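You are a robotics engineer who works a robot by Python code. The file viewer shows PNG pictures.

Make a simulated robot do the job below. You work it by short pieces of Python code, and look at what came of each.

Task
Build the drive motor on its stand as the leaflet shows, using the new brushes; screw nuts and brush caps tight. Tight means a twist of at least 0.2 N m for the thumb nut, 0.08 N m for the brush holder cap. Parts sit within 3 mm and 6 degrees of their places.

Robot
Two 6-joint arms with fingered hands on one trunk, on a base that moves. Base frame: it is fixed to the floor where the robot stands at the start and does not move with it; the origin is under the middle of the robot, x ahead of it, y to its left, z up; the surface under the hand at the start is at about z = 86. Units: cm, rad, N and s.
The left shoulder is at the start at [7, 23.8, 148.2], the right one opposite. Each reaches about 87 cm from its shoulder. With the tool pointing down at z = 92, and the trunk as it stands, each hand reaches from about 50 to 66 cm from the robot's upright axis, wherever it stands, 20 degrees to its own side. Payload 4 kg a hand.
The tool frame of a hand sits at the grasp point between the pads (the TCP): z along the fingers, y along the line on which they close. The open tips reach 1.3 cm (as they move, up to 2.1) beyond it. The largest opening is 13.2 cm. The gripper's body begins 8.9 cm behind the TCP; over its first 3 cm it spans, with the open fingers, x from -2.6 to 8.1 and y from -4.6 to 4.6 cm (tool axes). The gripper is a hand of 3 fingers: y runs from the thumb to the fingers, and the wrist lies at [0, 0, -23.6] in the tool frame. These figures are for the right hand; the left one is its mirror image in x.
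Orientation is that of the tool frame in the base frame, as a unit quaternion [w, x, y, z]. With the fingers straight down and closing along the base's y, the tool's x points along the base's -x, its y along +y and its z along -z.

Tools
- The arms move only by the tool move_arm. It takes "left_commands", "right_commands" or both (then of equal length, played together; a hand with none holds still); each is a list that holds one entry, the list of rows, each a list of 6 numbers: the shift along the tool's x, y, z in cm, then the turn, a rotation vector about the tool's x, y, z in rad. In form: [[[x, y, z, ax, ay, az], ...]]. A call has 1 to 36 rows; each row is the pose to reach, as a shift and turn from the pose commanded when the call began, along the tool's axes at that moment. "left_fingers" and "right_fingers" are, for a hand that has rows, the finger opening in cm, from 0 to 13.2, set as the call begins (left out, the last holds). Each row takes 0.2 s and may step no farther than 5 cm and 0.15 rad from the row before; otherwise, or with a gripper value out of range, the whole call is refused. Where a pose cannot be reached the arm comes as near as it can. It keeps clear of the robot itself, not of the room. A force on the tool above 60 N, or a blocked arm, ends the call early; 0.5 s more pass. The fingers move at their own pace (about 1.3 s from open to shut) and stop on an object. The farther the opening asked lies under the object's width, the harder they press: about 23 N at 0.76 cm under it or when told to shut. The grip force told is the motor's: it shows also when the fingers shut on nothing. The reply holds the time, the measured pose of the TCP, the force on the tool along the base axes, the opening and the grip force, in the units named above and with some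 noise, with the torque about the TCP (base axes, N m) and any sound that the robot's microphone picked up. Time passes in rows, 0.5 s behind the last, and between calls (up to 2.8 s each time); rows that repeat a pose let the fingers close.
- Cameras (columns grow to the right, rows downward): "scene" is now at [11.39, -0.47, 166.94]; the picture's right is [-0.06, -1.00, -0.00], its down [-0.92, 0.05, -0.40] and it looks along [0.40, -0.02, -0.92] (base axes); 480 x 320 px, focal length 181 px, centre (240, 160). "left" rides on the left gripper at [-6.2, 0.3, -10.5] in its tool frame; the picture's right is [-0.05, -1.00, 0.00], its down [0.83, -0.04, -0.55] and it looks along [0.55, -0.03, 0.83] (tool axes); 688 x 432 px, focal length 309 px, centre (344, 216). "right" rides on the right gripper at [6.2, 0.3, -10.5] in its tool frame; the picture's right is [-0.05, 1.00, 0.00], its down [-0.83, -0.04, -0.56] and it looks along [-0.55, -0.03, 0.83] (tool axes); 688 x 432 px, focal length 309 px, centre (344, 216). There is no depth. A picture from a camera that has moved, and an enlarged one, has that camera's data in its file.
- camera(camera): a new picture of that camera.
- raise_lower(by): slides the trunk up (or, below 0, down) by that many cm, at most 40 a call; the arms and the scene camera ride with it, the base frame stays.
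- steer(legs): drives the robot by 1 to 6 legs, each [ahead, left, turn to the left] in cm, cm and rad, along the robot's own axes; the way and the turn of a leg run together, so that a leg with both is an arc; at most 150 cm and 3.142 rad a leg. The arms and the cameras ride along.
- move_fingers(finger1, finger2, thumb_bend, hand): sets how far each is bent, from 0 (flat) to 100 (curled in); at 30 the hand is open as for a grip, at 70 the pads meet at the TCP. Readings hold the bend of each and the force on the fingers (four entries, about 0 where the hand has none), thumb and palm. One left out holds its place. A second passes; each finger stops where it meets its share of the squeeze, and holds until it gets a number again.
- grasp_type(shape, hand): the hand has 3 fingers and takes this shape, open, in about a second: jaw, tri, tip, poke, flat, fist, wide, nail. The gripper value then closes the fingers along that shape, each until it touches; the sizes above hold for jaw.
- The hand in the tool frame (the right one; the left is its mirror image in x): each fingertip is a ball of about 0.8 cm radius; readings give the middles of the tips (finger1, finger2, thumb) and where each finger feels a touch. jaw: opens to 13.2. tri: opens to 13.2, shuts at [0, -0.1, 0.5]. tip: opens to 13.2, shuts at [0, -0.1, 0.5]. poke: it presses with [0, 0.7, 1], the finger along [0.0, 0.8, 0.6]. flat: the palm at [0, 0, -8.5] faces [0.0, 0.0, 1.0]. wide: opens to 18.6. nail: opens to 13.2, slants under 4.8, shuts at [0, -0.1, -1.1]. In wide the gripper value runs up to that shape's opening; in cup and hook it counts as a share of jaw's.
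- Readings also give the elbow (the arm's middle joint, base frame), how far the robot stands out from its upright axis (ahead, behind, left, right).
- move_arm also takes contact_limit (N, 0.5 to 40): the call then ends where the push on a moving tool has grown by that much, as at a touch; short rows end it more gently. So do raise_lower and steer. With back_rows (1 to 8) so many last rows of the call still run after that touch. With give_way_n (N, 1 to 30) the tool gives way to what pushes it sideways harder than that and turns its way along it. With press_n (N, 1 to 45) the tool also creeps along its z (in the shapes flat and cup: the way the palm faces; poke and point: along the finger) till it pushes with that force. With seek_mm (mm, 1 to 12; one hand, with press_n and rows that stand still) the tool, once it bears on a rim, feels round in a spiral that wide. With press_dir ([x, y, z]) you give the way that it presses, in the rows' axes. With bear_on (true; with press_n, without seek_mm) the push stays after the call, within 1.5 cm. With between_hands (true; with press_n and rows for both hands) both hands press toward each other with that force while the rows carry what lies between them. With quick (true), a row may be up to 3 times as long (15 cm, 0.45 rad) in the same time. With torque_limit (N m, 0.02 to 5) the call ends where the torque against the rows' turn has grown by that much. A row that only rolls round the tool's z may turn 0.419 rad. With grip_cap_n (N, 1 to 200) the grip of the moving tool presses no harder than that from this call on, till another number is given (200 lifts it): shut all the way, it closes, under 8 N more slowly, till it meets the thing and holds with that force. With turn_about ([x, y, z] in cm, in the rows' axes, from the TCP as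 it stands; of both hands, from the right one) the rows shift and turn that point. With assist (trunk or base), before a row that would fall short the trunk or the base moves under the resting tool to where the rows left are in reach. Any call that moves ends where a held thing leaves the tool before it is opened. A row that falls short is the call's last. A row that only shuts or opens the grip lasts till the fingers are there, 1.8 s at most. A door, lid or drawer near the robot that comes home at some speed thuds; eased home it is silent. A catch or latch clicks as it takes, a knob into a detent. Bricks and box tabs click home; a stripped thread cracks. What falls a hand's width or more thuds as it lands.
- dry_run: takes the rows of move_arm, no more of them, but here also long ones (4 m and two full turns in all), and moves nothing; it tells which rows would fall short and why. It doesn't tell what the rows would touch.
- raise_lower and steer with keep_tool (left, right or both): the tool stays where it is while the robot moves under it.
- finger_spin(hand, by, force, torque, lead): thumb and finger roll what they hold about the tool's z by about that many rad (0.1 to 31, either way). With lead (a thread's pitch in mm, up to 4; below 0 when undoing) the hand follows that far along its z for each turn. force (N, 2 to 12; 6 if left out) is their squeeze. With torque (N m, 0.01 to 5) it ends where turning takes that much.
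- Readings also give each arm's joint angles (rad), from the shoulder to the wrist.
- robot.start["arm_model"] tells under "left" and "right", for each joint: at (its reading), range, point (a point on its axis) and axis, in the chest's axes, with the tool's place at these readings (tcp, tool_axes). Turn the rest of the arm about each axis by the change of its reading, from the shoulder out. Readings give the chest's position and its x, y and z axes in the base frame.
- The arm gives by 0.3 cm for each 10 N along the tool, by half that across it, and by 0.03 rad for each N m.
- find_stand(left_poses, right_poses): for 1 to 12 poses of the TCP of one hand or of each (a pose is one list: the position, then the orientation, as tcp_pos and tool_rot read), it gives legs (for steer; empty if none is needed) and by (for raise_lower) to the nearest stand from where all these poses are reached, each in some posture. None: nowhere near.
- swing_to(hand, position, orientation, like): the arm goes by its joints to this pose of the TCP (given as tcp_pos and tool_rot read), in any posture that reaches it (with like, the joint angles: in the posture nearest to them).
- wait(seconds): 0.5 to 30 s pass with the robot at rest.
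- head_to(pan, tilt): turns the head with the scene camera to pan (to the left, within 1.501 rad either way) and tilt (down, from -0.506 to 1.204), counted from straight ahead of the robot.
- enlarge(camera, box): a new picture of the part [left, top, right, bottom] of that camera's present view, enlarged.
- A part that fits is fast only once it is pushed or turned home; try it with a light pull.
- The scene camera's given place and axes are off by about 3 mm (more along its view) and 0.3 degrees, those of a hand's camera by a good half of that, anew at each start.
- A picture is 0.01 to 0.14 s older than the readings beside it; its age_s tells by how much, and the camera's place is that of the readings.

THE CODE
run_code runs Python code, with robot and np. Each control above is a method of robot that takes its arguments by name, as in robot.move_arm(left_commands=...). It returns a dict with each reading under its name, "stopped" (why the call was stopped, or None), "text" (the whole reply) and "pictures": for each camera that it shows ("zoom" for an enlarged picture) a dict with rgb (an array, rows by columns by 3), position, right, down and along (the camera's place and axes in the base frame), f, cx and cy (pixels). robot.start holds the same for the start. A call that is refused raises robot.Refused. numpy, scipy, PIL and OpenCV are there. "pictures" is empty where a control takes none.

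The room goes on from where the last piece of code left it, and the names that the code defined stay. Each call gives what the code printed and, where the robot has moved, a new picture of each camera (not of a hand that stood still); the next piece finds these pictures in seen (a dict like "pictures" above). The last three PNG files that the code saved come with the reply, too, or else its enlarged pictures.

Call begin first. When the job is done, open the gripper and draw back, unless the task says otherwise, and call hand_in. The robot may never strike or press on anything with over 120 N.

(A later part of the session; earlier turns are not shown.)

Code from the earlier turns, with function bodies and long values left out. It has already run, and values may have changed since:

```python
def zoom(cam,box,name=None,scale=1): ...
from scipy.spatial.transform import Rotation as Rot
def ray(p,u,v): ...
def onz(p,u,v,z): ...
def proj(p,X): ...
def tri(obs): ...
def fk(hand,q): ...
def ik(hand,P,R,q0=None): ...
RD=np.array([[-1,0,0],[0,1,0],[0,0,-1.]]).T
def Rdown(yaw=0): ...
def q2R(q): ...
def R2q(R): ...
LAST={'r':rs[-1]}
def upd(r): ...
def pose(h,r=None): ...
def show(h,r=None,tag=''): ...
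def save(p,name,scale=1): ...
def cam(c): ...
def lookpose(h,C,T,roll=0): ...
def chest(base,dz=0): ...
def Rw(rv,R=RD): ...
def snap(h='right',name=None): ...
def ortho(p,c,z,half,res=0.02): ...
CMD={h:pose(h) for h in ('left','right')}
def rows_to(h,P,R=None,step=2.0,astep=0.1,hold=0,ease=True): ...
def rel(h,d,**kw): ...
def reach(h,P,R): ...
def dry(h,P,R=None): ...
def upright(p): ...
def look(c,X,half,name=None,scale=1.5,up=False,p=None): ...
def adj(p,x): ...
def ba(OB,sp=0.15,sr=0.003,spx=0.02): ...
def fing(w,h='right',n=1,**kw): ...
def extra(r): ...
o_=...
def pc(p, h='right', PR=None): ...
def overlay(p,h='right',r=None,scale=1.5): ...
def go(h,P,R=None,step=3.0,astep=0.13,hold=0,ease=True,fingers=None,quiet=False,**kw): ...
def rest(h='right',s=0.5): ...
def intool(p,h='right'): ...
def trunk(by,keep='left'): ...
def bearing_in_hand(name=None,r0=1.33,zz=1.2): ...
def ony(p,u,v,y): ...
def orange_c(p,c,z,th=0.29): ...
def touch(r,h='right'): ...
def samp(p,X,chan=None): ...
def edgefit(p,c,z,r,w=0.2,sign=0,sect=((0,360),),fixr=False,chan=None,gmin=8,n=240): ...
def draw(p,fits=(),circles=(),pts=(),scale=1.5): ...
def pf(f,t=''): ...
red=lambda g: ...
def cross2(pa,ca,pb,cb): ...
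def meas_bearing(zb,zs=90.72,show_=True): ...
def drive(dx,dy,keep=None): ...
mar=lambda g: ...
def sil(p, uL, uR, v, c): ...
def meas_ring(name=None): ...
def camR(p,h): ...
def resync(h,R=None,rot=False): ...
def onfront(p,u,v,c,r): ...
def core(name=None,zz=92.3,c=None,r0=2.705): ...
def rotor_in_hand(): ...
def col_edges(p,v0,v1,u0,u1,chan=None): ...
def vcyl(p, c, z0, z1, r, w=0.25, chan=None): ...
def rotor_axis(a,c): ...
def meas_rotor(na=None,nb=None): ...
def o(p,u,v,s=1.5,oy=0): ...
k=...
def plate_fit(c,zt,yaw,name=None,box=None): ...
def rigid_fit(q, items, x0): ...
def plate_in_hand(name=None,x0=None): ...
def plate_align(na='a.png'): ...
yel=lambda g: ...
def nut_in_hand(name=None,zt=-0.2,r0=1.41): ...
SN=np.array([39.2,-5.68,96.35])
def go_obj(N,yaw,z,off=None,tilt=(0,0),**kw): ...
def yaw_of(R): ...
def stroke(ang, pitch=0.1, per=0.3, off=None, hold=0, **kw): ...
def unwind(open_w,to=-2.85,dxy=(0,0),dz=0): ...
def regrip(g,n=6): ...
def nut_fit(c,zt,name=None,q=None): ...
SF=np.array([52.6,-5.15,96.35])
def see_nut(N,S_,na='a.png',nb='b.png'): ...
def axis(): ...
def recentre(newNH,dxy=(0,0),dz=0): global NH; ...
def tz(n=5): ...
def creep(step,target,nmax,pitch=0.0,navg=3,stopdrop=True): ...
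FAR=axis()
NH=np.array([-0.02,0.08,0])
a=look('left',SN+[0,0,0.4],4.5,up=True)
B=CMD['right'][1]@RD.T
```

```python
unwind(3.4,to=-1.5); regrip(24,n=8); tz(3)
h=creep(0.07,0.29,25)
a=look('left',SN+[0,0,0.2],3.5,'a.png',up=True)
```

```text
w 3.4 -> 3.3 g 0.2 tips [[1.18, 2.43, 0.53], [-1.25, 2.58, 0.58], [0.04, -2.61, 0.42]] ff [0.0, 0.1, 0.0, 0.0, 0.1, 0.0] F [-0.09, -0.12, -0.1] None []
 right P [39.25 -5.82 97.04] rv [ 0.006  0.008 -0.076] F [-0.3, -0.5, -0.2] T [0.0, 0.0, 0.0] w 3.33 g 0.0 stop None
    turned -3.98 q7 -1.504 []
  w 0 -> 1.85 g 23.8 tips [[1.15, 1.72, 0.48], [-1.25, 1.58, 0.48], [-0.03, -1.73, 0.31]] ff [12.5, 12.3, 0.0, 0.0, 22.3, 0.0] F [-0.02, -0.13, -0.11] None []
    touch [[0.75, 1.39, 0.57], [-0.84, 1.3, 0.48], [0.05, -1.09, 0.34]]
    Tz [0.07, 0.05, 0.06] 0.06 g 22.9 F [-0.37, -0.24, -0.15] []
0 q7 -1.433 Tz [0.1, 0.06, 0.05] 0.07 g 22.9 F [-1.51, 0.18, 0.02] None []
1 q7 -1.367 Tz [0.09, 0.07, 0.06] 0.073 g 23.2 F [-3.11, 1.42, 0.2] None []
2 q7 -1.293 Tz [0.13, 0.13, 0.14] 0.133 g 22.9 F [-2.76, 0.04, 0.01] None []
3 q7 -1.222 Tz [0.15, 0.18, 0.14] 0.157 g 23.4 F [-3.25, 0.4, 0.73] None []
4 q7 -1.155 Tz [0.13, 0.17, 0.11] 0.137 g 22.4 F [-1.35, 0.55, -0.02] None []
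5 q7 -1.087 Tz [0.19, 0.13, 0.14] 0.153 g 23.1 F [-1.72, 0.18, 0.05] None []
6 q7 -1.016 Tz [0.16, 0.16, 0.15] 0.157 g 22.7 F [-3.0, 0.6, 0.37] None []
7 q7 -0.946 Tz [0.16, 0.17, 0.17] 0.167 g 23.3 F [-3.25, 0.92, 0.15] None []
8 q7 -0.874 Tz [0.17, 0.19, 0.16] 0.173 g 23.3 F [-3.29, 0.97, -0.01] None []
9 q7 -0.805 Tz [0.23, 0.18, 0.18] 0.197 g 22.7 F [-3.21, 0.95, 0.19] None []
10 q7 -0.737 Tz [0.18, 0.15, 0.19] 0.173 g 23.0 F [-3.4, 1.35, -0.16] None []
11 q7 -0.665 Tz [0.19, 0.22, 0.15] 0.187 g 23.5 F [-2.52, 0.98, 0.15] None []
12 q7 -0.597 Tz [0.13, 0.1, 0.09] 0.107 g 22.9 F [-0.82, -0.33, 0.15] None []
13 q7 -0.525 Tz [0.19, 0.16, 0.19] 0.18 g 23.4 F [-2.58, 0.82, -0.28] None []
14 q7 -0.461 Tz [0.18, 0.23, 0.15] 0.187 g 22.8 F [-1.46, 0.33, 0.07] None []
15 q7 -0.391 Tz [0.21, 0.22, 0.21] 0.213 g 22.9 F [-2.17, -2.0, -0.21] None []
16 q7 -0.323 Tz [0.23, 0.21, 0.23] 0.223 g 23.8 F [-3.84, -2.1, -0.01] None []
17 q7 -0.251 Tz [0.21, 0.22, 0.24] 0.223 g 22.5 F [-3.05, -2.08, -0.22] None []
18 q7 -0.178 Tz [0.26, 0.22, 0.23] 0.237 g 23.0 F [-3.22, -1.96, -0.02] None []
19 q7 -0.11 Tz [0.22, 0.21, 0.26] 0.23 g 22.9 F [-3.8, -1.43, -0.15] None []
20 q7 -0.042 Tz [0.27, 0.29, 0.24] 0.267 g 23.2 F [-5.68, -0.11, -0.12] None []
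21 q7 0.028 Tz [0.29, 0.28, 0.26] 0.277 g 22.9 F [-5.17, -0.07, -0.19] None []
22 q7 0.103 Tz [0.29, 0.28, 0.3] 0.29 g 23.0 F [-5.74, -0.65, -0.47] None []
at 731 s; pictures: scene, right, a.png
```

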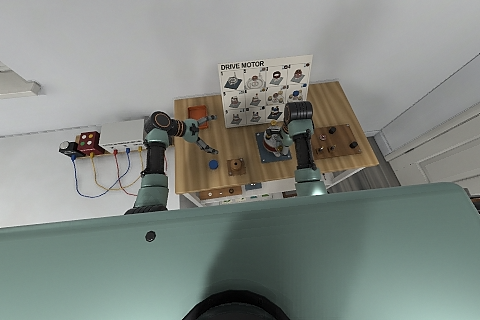

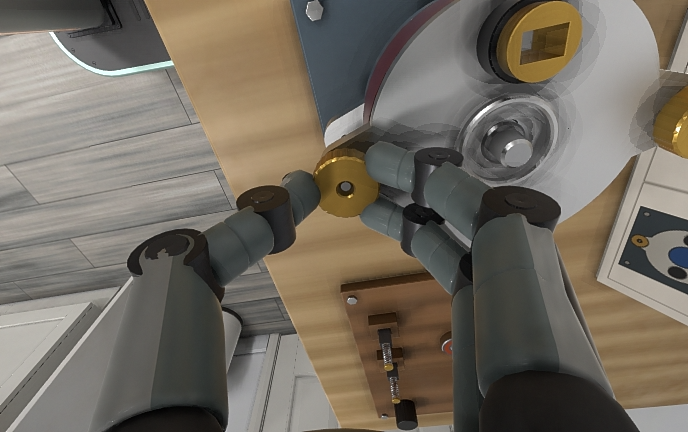

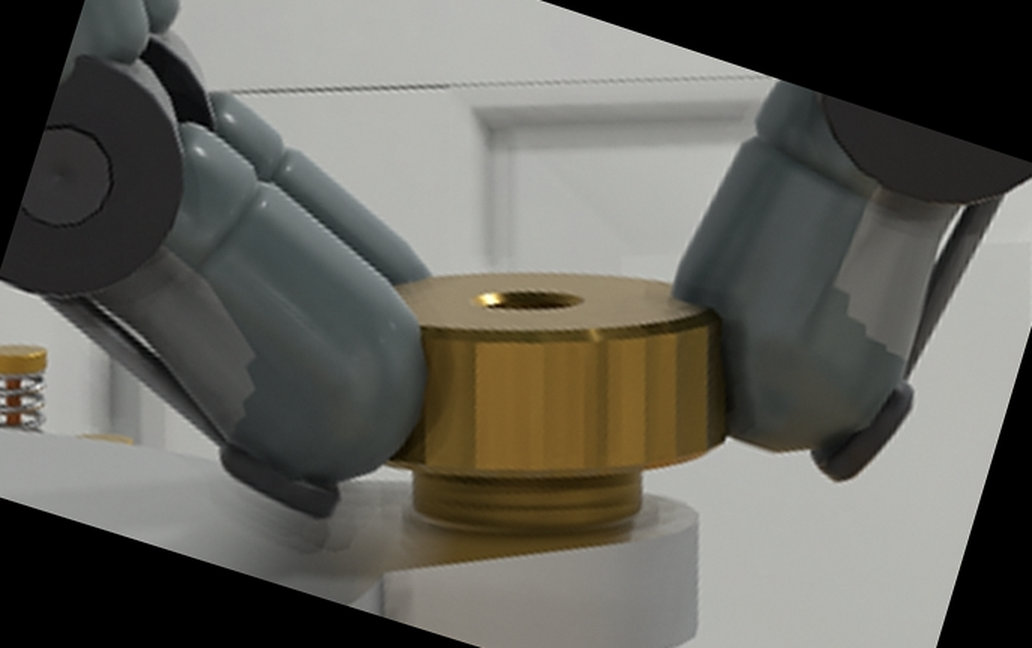

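```python
fing(3.4,n=3); resync('right')
X=nut_in_hand('a.png',zt=-0.3)
B=CMD['right'][1]@RD.T
z=zoom('right',[284,140,404,235]); q=intool(z); f=edgefit(q,[-0.1,0],-0.35,1.41,0.3,-1,chan=yel); pf(f)
d=np.r_[f['c'],0]-NH; print(d)
if np.linalg.norm(d)<0.4: rel('right',B@d,step=0.5,quiet=True)
regrip(24,n=8)
h=creep(0.07,0.325,14)
```

```text
w 3.4 -> 3.4 g 0.0 tips [[1.23, 2.5, 0.66], [-1.28, 2.5, 0.67], [0.01, -2.68, 0.43]] ff [0.1, 0.2, 0.1, 0.0, 0.0, 0.0] F [-0.28, -0.16, 0.17] None []
resync right [39.05  -5.764 96.917] was [38.994 -5.884 97.128] tcp-cam [0.12  0.189 0.066] rot err [ 0.009  0.005 -0.011] [ 0.011  0.006 -0.007]
nut in hand [-0.174  0.088 -0.299] raw [-0.174  0.088] 1.41 208 hole (array([-0.203,  0.097]), np.float64(0.374), 45)
 (array([-0.15 ,  0.085]), np.float64(1.418), -0.35, 193, 228, 0.014)
[-0.13   0.005  0.   ]
  w 0 -> 1.93 g 22.7 tips [[1.25, 1.55, 0.49], [-1.14, 1.48, 0.47], [-0.05, -1.76, 0.31]] ff [11.9, 10.4, 0.0, 0.0, 20.9, 0.1] F [-0.47, -0.4, 0.02] None []
    touch [[0.73, 1.15, 0.51], [-0.86, 1.06, 0.4], [0.04, -1.27, 0.32]]
0 q7 0.173 Tz [0.08, 0.08, 0.09] 0.083 g 23.5 F [-1.05, 0.21, -1.96] None []
1 q7 0.246 Tz [0.08, 0.09, 0.05] 0.073 g 22.8 F [-0.08, 2.81, 0.03] None []
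2 q7 0.312 Tz [0.15, 0.15, 0.16] 0.153 g 22.7 F [0.17, 4.94, 0.04] None []
3 q7 0.384 Tz [0.2, 0.22, 0.17] 0.197 g 23.5 F [-0.41, 4.41, -0.12] None []
4 q7 0.452 Tz [0.2, 0.24, 0.22] 0.22 g 23.0 F [0.03, 4.18, -0.23] None []
5 q7 0.517 Tz [0.22, 0.22, 0.21] 0.217 g 23.0 F [0.07, 3.26, -0.38] None []
6 q7 0.585 Tz [0.26, 0.26, 0.29] 0.27 g 23.5 F [0.0, 2.81, 0.2] None []
7 q7 0.658 Tz [0.26, 0.27, 0.25] 0.26 g 22.9 F [-0.82, 2.08, -0.15] None []
8 q7 0.731 Tz [0.25, 0.25, 0.26] 0.253 g 23.1 F [-1.29, 0.33, -0.25] None []
9 q7 0.798 Tz [0.17, 0.11, 0.13] 0.137 g 23.5 F [-2.34, 1.91, -0.25] None []
10 q7 0.874 Tz [0.09, 0.08, 0.09] 0.087 g 22.8 F [0.6, 2.72, -0.3] None []
11 q7 0.939 Tz [0.16, 0.13, 0.16] 0.15 g 22.9 F [1.1, 2.8, -0.76] None []
12 q7 1.009 Tz [0.2, 0.18, 0.21] 0.197 g 23.0 F [1.41, 2.79, -0.39] None []
13 q7 1.079 Tz [0.29, 0.29, 0.29] 0.29 g 23.1 F [2.89, 3.58, -0.78] None []
at 762 s; pictures: scene, right, a.png
```

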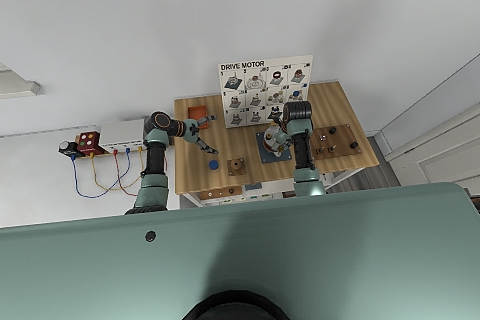

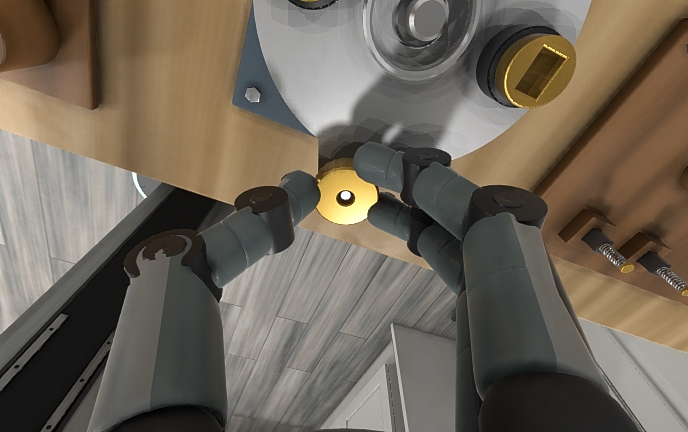

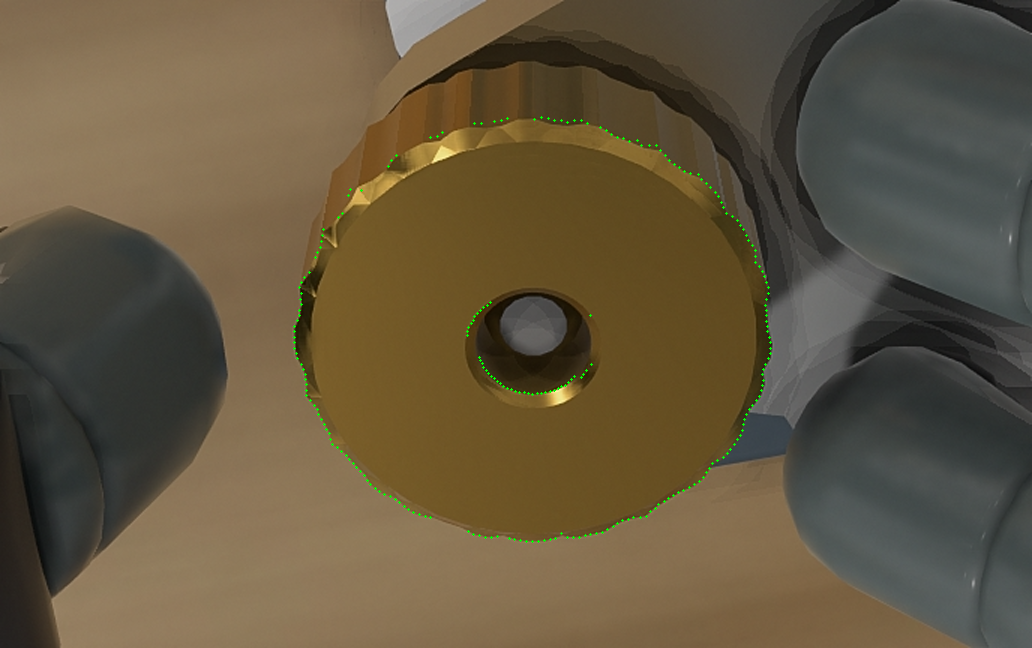

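```python
ims=[]
def knurl(S_):
    a=look('left',S_+[0,0,-0.1],2.6,up=True); return a['rgb'][150:290,140:560]
ims.append(knurl(SN))
for i in range(4):
    h=creep(0.06,0.33,1); ims.append(knurl(SN))
    if h and h[-1]>=0.33: break
save(np.vstack(ims),'a.png',1.6)
```

```text
0 q7 1.14 Tz [0.26, 0.28, 0.25] 0.263 g 23.2 F [3.77, 3.25, -0.85] None []
0 q7 1.201 Tz [0.13, 0.14, 0.14] 0.137 g 23.2 F [4.4, 3.75, -1.65] None []
0 q7 1.264 Tz [0.09, 0.05, 0.09] 0.077 g 22.9 F [7.01, 4.04, -1.85] None []
0 q7 1.323 Tz [0.13, 0.14, 0.15] 0.14 g 23.3 F [7.83, 3.69, -2.01] None []
at 769 s; pictures: scene, right, a.png
```

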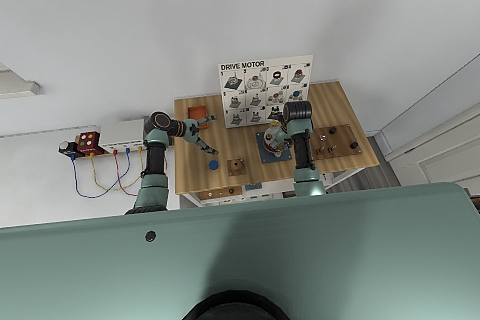

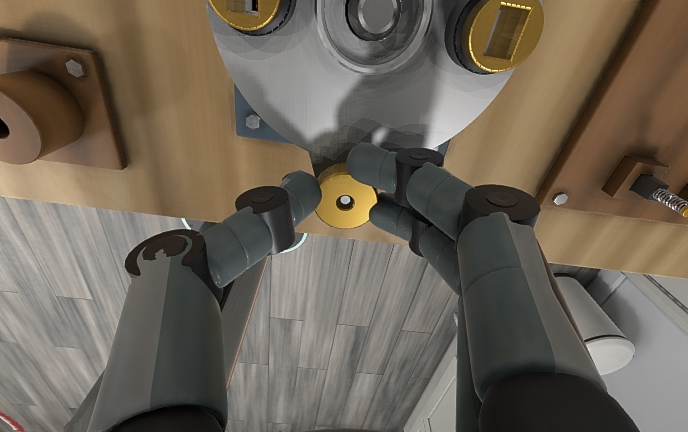

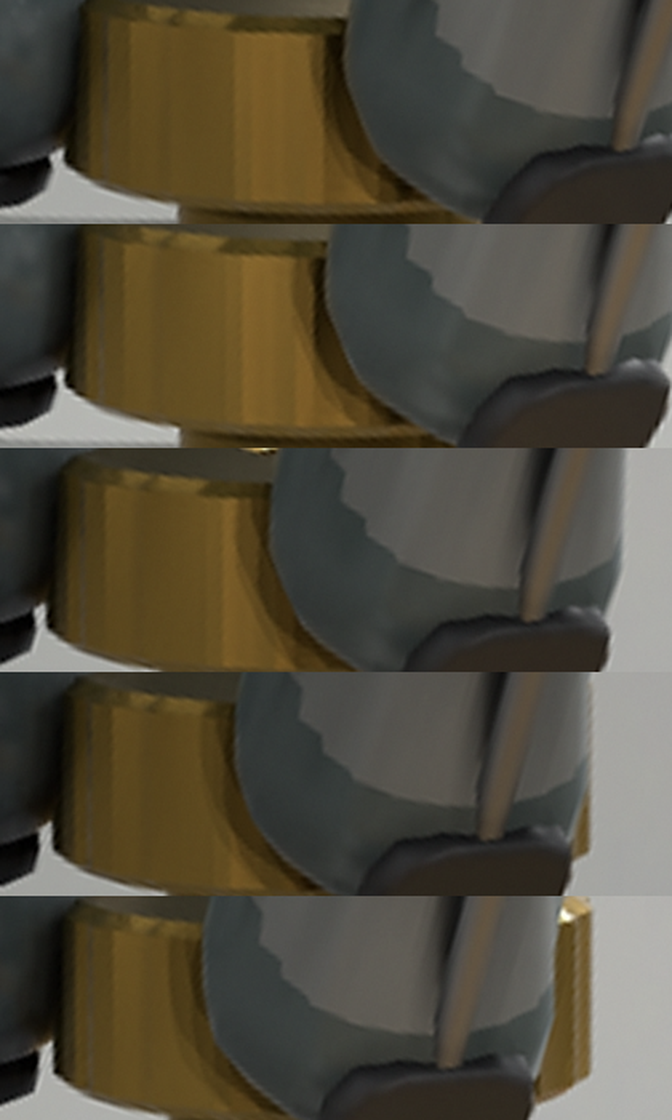

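```python
fing(4.0,n=4); 
rel('right',[0,0,3.5],step=1.5); resync('right',rot=True)
a=look('left',SN+[0,0,0.2],3.5,'a.png',up=True)
go_obj([52.55,-5.15],0.3,100.4,step=2,astep=0.13)
go_obj([52.55,-5.15],0.3,98.0,step=1,fingers=3.5)
f,h=nut_fit([52.55,-5.15],96.6)
k=1.42/f['r']; o_=pc(cam('right'))['position']; X=o_+(np.r_[f['c'],96.6]-o_)*k; print(X)
go_obj(X,0.3,97.6,step=0.5)
a=look('left',SF+[0,0,0.4],4.5,up=True); save(overlay(a),'b.png')
```

```text
w 4.0 -> 4.01 g 0.1 tips [[1.25, 2.8, 0.54], [-1.21, 2.84, 0.48], [0.03, -2.88, 0.42]] ff [0.0, 0.1, 0.0, 0.0, 0.1, 0.0] F [0.13, 0.21, -0.15] None []
 right P [ 39.18  -5.57 100.5 ] rv [-0.009  0.012 -2.907] F [0.2, 0.5, -0.6] T [-0.03, -0.02, 0.0] w 4.01 g 0.1 stop None
resync right [ 39.196  -5.573 100.48 ] was [ 39.111  -5.551 100.417] tcp-cam [0.008 0.046 0.04 ] rot err [-0.001  0.     0.   ] [ 0.001 -0.    -0.   ]
 right P [ 46.66  -5.31 100.53] rv [ 0.    -0.002  1.698] F [0.4, 0.2, 0.5] T [-0.05, 0.02, 0.03] w 4.01 g 0.1 stop None
    ['right hand out of reach, approached as far as the arm can: row 20 (row 20: joint 6 at its end (1 is at the shoulder); short by 0.5 cm and 0.122 rad)']
 right P [47.23 -0.3  98.52] rv [-0.002  0.002  1.729] F [-1.1, -2.9, 5.8] T [-0.14, 0.17, 0.02] w 3.63 g 0.0 stop None
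    ['right hand out of reach, approached as far as the arm can: row 9 (row 9: joint 6 at its end (1 is at the shoulder); short by 0.7 cm and 0.035 rad)']
Traceback (most recent call last):
  File "code105", line 7, in <module>
    f,h=nut_fit([52.55,-5.15],96.6)
        ~~~~~~~^^^^^^^^^^^^^^^^^^^^
  File "code90", line 6, in nut_fit
    n,lab,st,cen=cv2.connectedComponentsWithStats(m); k=1+np.argmax(st[1:,4]); c0=np.array([X[lab==k].mean(),Y[lab==k].mean()])
                                                          ~~~~~~~~~^^^^^^^^^^
ValueError: attempt to get argmax of an empty sequence
at 781 s; pictures: scene, right, a.png
```

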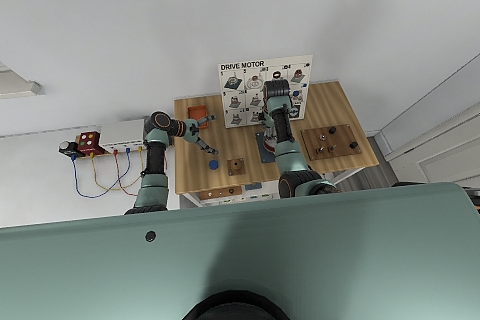

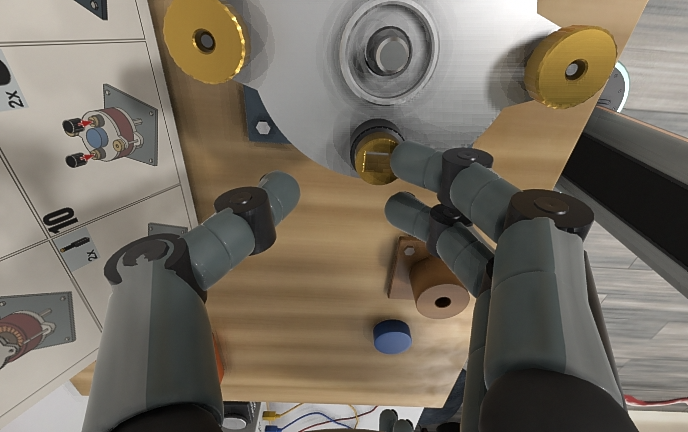

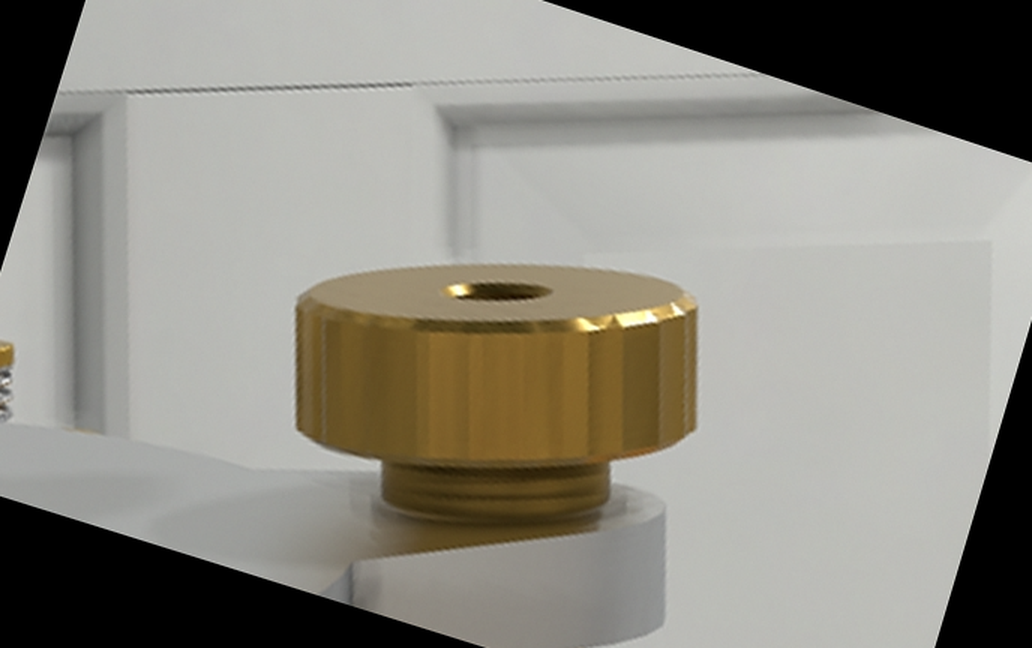

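```python
CMD['right']=pose('right')
r=upd(robot.move_arm(right_commands=[[[0,0,-k*0.8,0,0,0] for k in range(1,5)]])); show('right'); print(extra(r),r['right_joint angles'])
resync('right',rot=True)
class Short(Exception): pass
_go=go
def go(h,P,R=None,**kw):
    if R is None: R=CMD[h][1]
    P=np.array(P,float)
    if h=='right':
        P0,R0=CMD[h]; q7=LAST['r']['right_joint angles'][6]
        dz=Rot.from_matrix(R0.T@R).as_rotvec()[2]
        if abs(q7+dz)>3.05 and abs(dz)>0.5:
            dz2=dz-np.sign(dz)*2*np.pi
            assert abs(q7+dz2)<3.0,'wrist range'
            Rm=R0@Rot.from_rotvec([0,0,dz2/2]).as_matrix()
            go(h,(P0+P)/2,Rm,**kw)
    r=_go(h,P,R,**kw)
    if any('out of reach' in l for l in extra(r)):
        CMD[h]=pose(h); raise Short(extra(r))
    return r
a=look('left',[45.8,-5.4,95.5],9.5,'a.png',up=True)
```

```text
right P [ 47.32  -0.26 101.42] rv [-0.005 -0.005  1.727] F [0.2, 0.6, -0.3] T [-0.02, -0.02, -0.04] w 3.49 g 0.0 stop None
[] [0.379, -0.183, 0.0, 1.473, -0.176, -1.845, 2.998]
resync right [ 47.213  -0.314 101.459] was [47.23 -0.3  98.52] tcp-cam [-0.005  0.068 -0.057] rot err [ 0.    -0.    -0.001] [-0.     0.     0.001]
at 785 s; pictures: scene, right, a.png
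```

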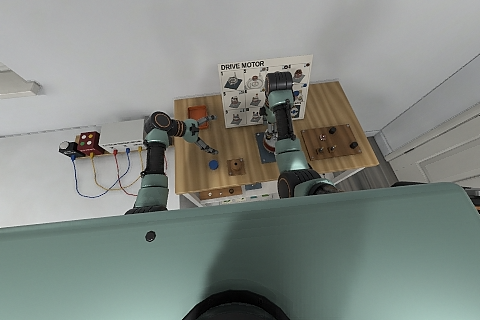

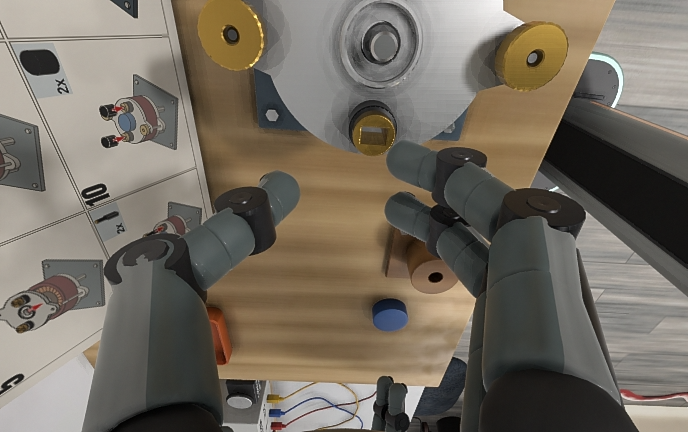

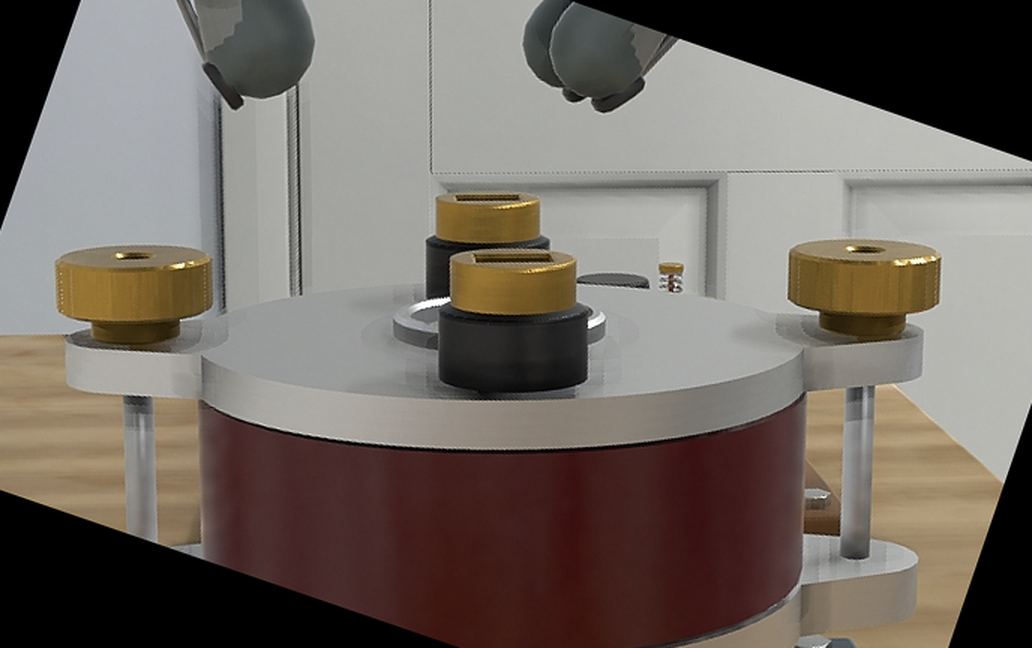

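```python
stroke(-4.6,pitch=0,per=0.35)
resync('right',rot=True)
go_obj([52.55,-5.15],0.3,100.4,step=2)
go_obj([52.55,-5.15],0.3,98.2,step=1)
f,h=nut_fit([52.55,-5.15],96.6)
k=1.425/f['r']; o_=pc(cam('right'))['position']; X=o_+(np.r_[f['c'],96.6]-o_)*k; print(X)
go_obj(X,0.3,97.6,step=0.5)
a=look('left',SF+[0,0,0.4],4.5,up=True); save(overlay(a),'b.png')
nut_in_hand('a.png',zt=-0.8)
```

```text
right P [ 47.09  -0.39 101.3 ] rv [ 0.004 -0.006  0.048] F [-0.5, -0.6, 0.5] T [0.02, -0.04, -0.01] w 3.49 g 0.0 stop None
    turned -4.6 q7 -1.606 []
resync right [ 47.09   -0.346 101.38 ] was [ 47.16   -0.425 101.458] tcp-cam [ 0.04  -0.049 -0.12 ] rot err [-0.001 -0.001 -0.001] [0.001 0.001 0.001]
 right P [ 52.62  -5.22 100.53] rv [-0.002 -0.002  0.301] F [-0.2, 0.3, 0.8] T [-0.02, -0.03, 0.01] w 3.49 g 0.0 stop None
 right P [52.62 -5.19 98.19] rv [-0.004 -0.004  0.301] F [-0.3, -1.2, -0.8] T [0.0, 0.01, 0.0] w 3.49 g 0.1 stop None
blob [52.589 -5.069] 5.0760000000000005
rim (array([52.556, -5.061]), np.float64(1.402), 96.6, 200, 231, 0.014)
hole (array([52.608, -5.05 ]), np.float64(0.399), 96.6, 87, 87, 0.006)
[52.656 -5.033 96.398]
 right P [52.78 -5.21 97.67] rv [-0.004 -0.004  0.301] F [-0.4, -0.3, -0.7] T [-0.03, 0.04, 0.03] w 3.49 g 0.1 stop None
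nut in hand [-0.102  0.19  -1.111] raw [-0.264  0.193] 1.373 207 hole (array([-0.298,  0.183]), np.float64(0.374), 39)
at 793 s; pictures: scene, right, b.png, a.png
```

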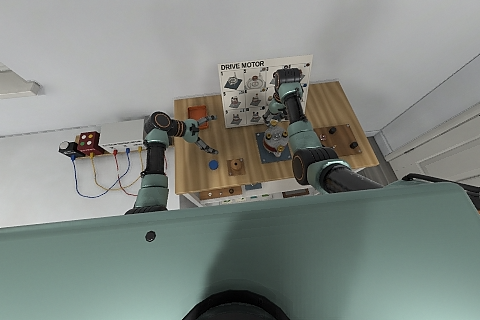

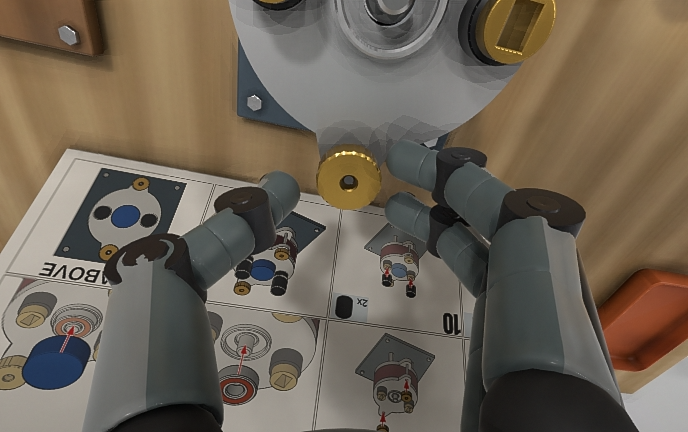

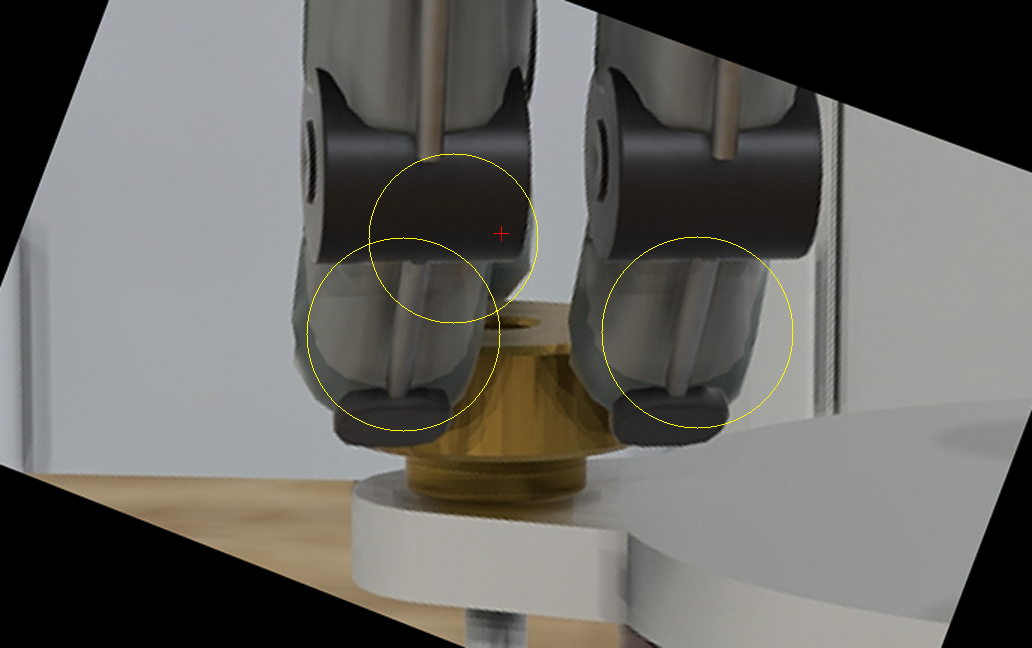

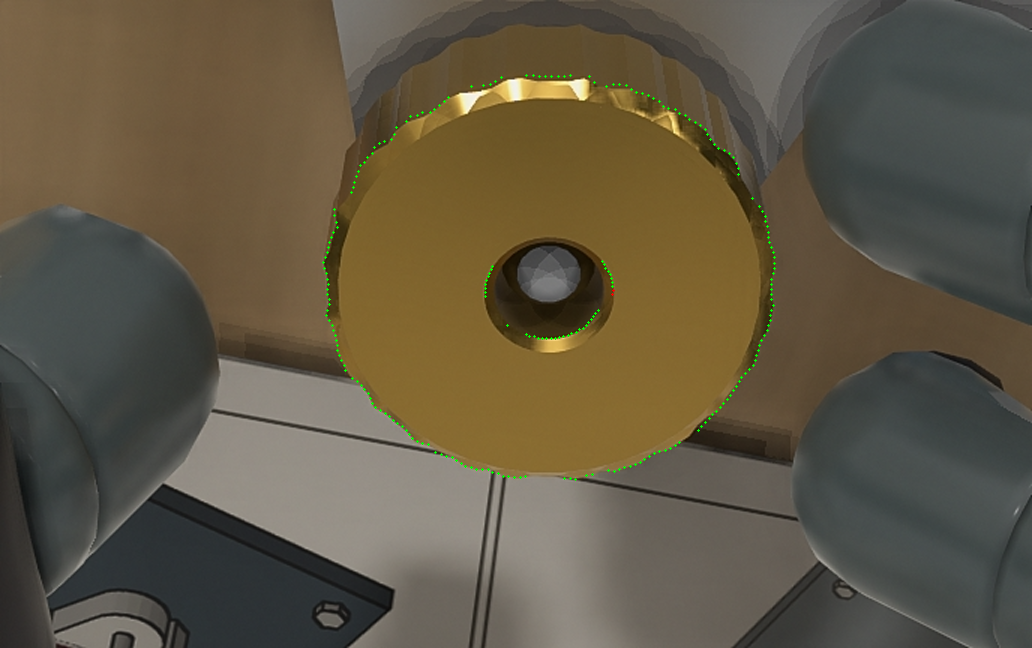

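```python
print(CMD)
r=robot.wait(seconds=0.5); print(r['text'])
```

```text
{'left': (array([ 46.967,  22.166, 100.103]), array([[-0.329, -0.927,  0.181],
       [-0.695,  0.108, -0.711],
       [ 0.64 , -0.36 , -0.679]])), 'right': (array([52.698, -5.103, 97.6  ]), array([[-0.955, -0.296,  0.   ],
       [-0.296,  0.955,  0.   ],
       [ 0.   ,  0.   , -1.   ]]))}
time_s: 793.1
left_tcp_pos: [46.93, 22.36, 99.97]
left_tool_rot: [-0.16, -0.557, 0.728, -0.366]
left_force: [1.0, 0.8, 0.0]
left_mean force: [0.14, -0.21, -0.03]
left_wrist_torque: [-0.04, 0.0, -0.03]
left_width: 13.2
left_grip_force: 0.1
left_shape: jaw
left_bend: [30.0, 30.0, 30.0]
left_finger forces: [0.1, 0.0, 0.0, 0.0, 0.0, 0.0]
left_fingertips: [[-1.29, 7.38, 0.5], [1.27, 7.42, 0.44], [0.08, -7.54, 0.37]]
left_joint angles: [0.201, -0.03, 0.0, 1.449, 0.77, -1.438, 2.864]
left_elbow: [10.69, 39.54, 116.52]
right_tcp_pos: [52.76, -5.2, 97.68]
right_tool_rot: [0.003, -0.15, 0.989, -0.002]
right_force: [0.3, 0.6, -0.4]
right_mean force: [-0.36, 0.22, -0.14]
right_wrist_torque: [0.0, -0.02, 0.0]
right_width: 3.49
right_grip_force: 0.0
right_shape: tip
right_bend: [59.0, 60.0, 60.0]
right_finger forces: [0.2, 0.0, 0.1, 0.0, 0.0, 0.0]
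right_fingertips: [[1.23, 2.65, 0.49], [-1.2, 2.49, 0.47], [-0.04, -2.71, 0.42]]
right_joint angles: [0.555, -0.042, 0.0, 1.1, -0.038, -1.648, -1.857]
right_elbow: [20.76, -5.87, 121.91]
trunk travel left (down, up): [-92.0, 2.0]
robot x, y, heading: [-5.42, 16.73, -0.001]
stands out: [62.3, 27.1, 29.4, 29.5]
chest position: [-5.27, 16.83, 147.53]
chest axes: [[1.0, -0.0056, -0.0028], [0.0056, 1.0, 0.0], [0.0027, 0.0, 1.0]]
head pan, tilt: [-0.099, 1.161]
at 793 s; pictures: scene
```

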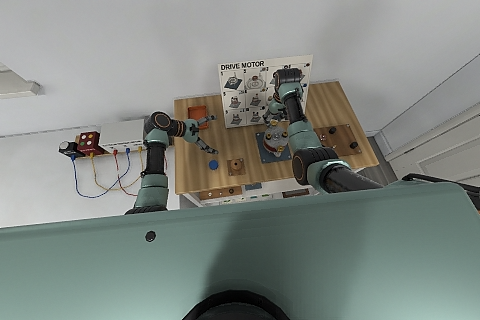

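```python
X=nut_in_hand('a.png',zt=-1.1)
z=look('left',[52.6,-5.15,96.5],5,'b.png',up=True)
```

```text
nut in hand [-0.081  0.176 -1.129] raw [-0.096  0.176] 1.407 207 hole (array([-0.122,  0.166]), np.float64(0.374), 46)
at 793 s; pictures: a.png, b.png
```

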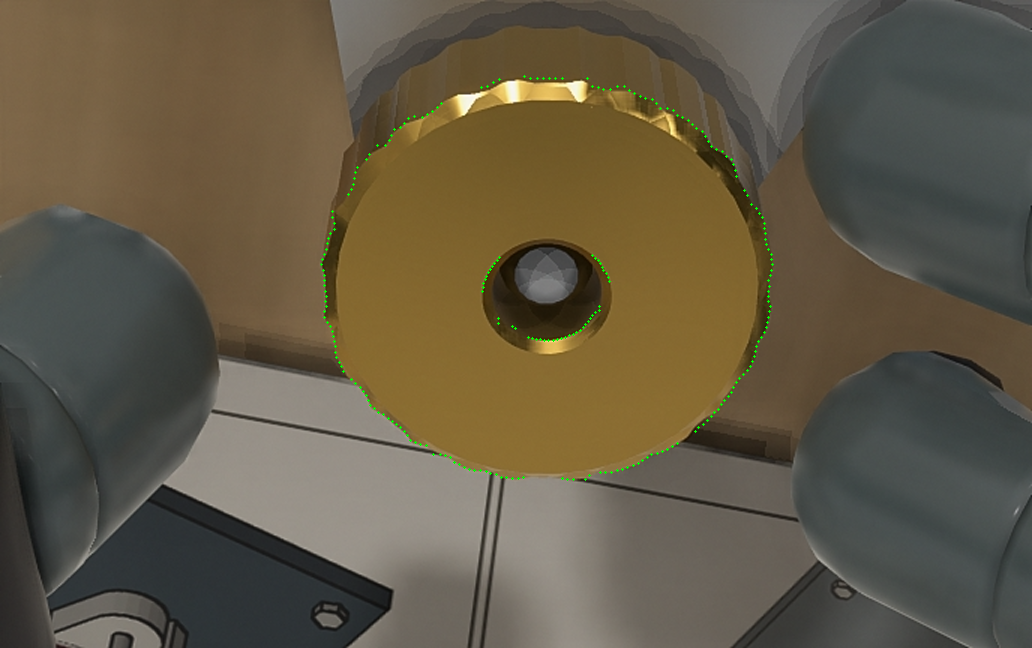

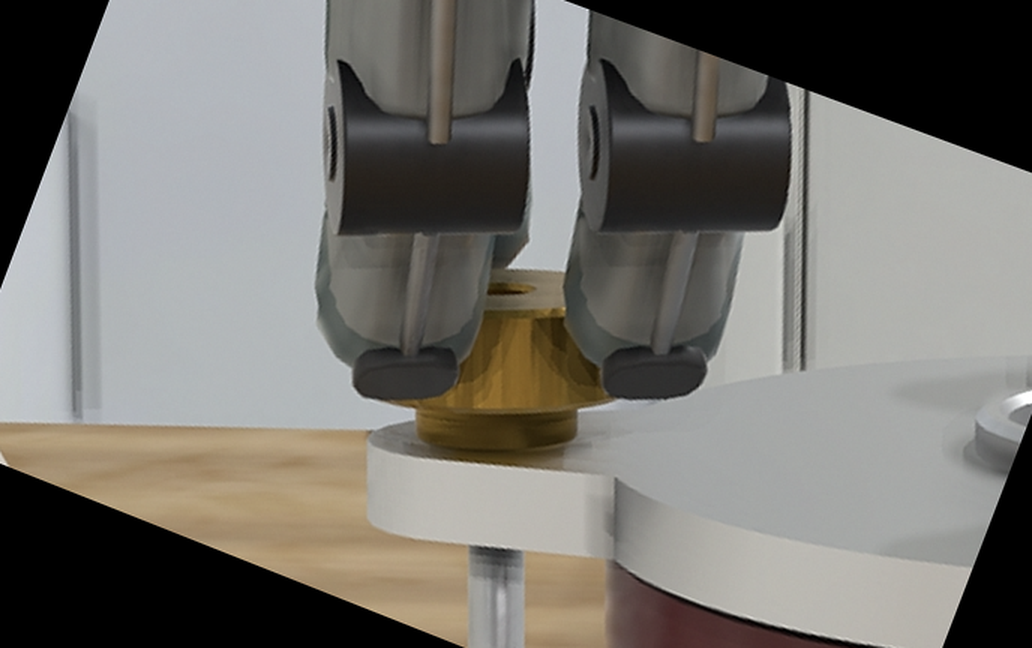

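```python
B=CMD['right'][1]@RD.T
d=B@np.array([-0.07,0.10,0])+[0,0,-0.6]
rel('right',d,step=0.3,contact_limit=6)
upd(robot.wait(seconds=0.5))
X=nut_in_hand('a.png',zt=-0.5)
z=look('left',[52.6,-5.15,96.5],5,'b.png',up=True)
```

```text
right P [52.67 -5.13 97.03] rv [-0.004 -0.006  0.301] F [0.5, -0.4, 0.1] T [-0.01, 0.06, 0.02] w 3.49 g 0.0 stop None
nut in hand [-0.118  0.033 -0.423] raw [-0.076  0.031] 1.42 203 hole (array([-0.102,  0.022]), np.float64(0.377), 48)
at 795 s; pictures: scene, right, a.png, b.png
```

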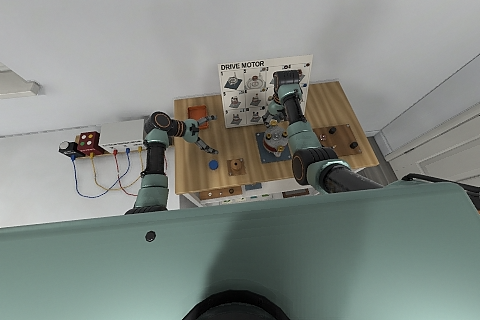

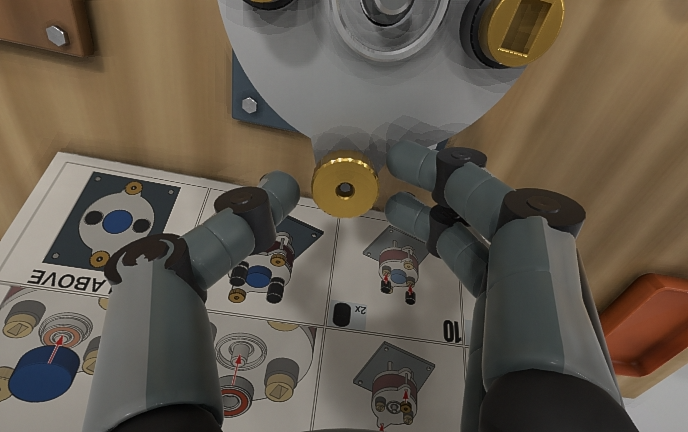

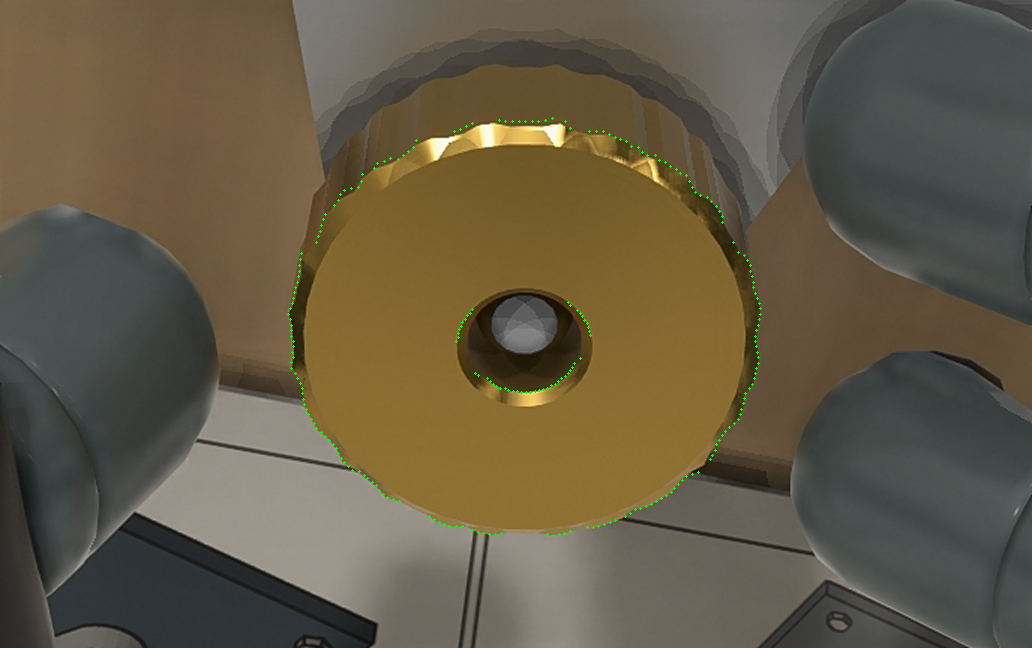

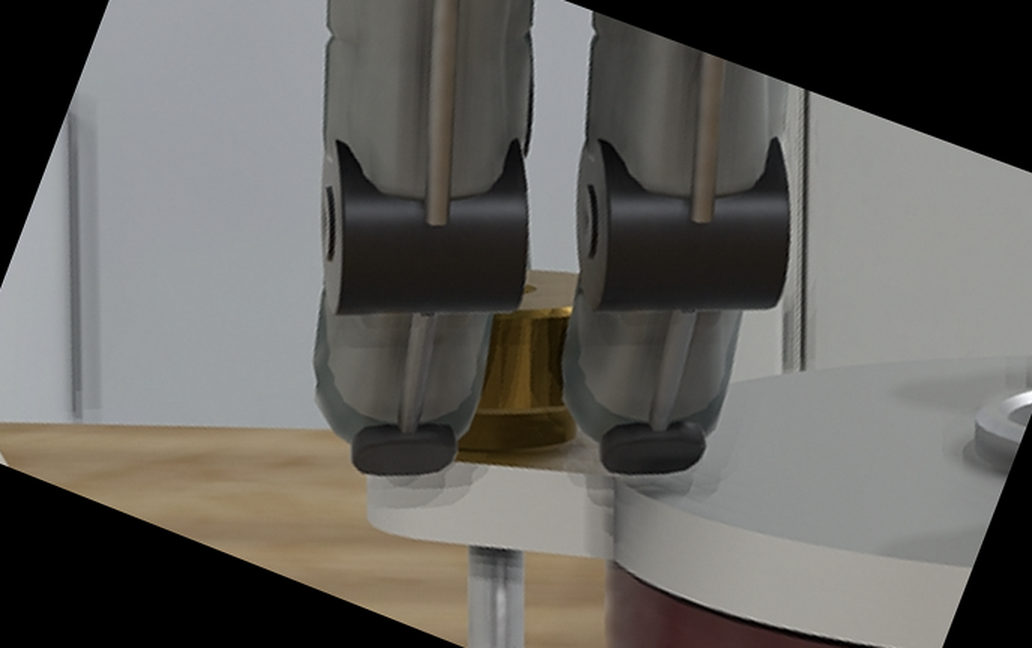

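```python
B=CMD['right'][1]@RD.T
rel('right',B@np.array([-0.06,-0.03,0])+[0,0,-0.13],step=0.3,contact_limit=5)
regrip(24,n=8)
tz(3)
X=nut_in_hand('a.png',zt=-0.3)
h=creep(0.07,0.29,14)
X=nut_in_hand('b.png',zt=-0.3)
```

```text
right P [52.65 -5.14 96.88] rv [-0.004 -0.006  0.301] F [0.4, 0.6, 0.0] T [-0.03, -0.02, -0.02] w 3.49 g 0.1 stop None
  w 0 -> 1.79 g 16.0 tips [[1.21, 1.62, 0.5], [-1.23, 1.64, 0.39], [0.04, -1.58, 0.46]] ff [7.4, 6.7, 0.0, 0.0, 14.1, 0.1] F [0.12, -0.41, 0.15] None []
    touch [[0.91, 1.27, 0.51], [-0.75, 1.21, 0.47], [-0.07, -1.13, 0.45]]
    Tz [-0.04, -0.03, 0.01] -0.02 g 16.1 F [0.39, -1.17, -0.16] []
nut in hand [-0.063  0.114 -0.204] raw [-0.008  0.112] 1.422 124 hole (array([-0.031,  0.107]), np.float64(0.378), 44)
0 q7 -1.792 Tz [0.11, 0.06, 0.09] 0.087 g 22.5 F [2.24, -0.26, -0.43] None []
1 q7 -1.724 Tz [0.17, 0.22, 0.21] 0.2 g 22.6 F [2.55, -0.81, -0.12] None []
2 q7 -1.658 Tz [0.14, 0.16, 0.17] 0.157 g 23.1 F [1.1, -1.28, -0.14] None []
3 q7 -1.58 Tz [0.06, 0.04, -0.02] 0.027 g 23.2 F [-1.93, -1.88, -1.82] None []
4 q7 -1.51 Tz [0.14, 0.1, 0.11] 0.117 g 23.0 F [-3.69, -2.07, 0.13] None []
5 q7 -1.445 Tz [0.23, 0.21, 0.16] 0.2 g 22.6 F [-5.49, -2.17, -1.42] None []
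6 q7 -1.375 Tz [0.2, 0.22, 0.23] 0.217 g 22.5 F [-5.8, -2.43, 0.0] None []
7 q7 -1.302 Tz [0.24, 0.25, 0.27] 0.253 g 23.4 F [-6.55, -0.9, 0.04] None []
8 q7 -1.236 Tz [0.25, 0.23, 0.23] 0.237 g 23.0 F [-6.35, -0.35, -0.03] None []
9 q7 -1.168 Tz [0.25, 0.32, 0.29] 0.287 g 22.2 F [-6.4, 0.74, 0.4] None []
10 q7 -1.1 Tz [0.25, 0.28, 0.27] 0.267 g 22.7 F [-6.47, -0.8, -0.32] None []
11 q7 -1.026 Tz [0.28, 0.19, 0.24] 0.237 g 23.4 F [-5.48, 0.58, 0.27] None []
12 q7 -0.948 Tz [0.1, 0.08, 0.09] 0.09 g 22.6 F [-8.31, 1.84, 0.42] None []
13 q7 -0.881 Tz [0.16, 0.15, 0.15] 0.153 g 22.7 F [-7.88, 1.28, -1.37] None []
nut in hand [-0.111  0.027  0.285] raw [0.235 0.011] 1.489 47 hole (array([ 0.149, -0.013]), np.float64(0.439), 24)
at 824 s; pictures: scene, right, a.png, b.png
```

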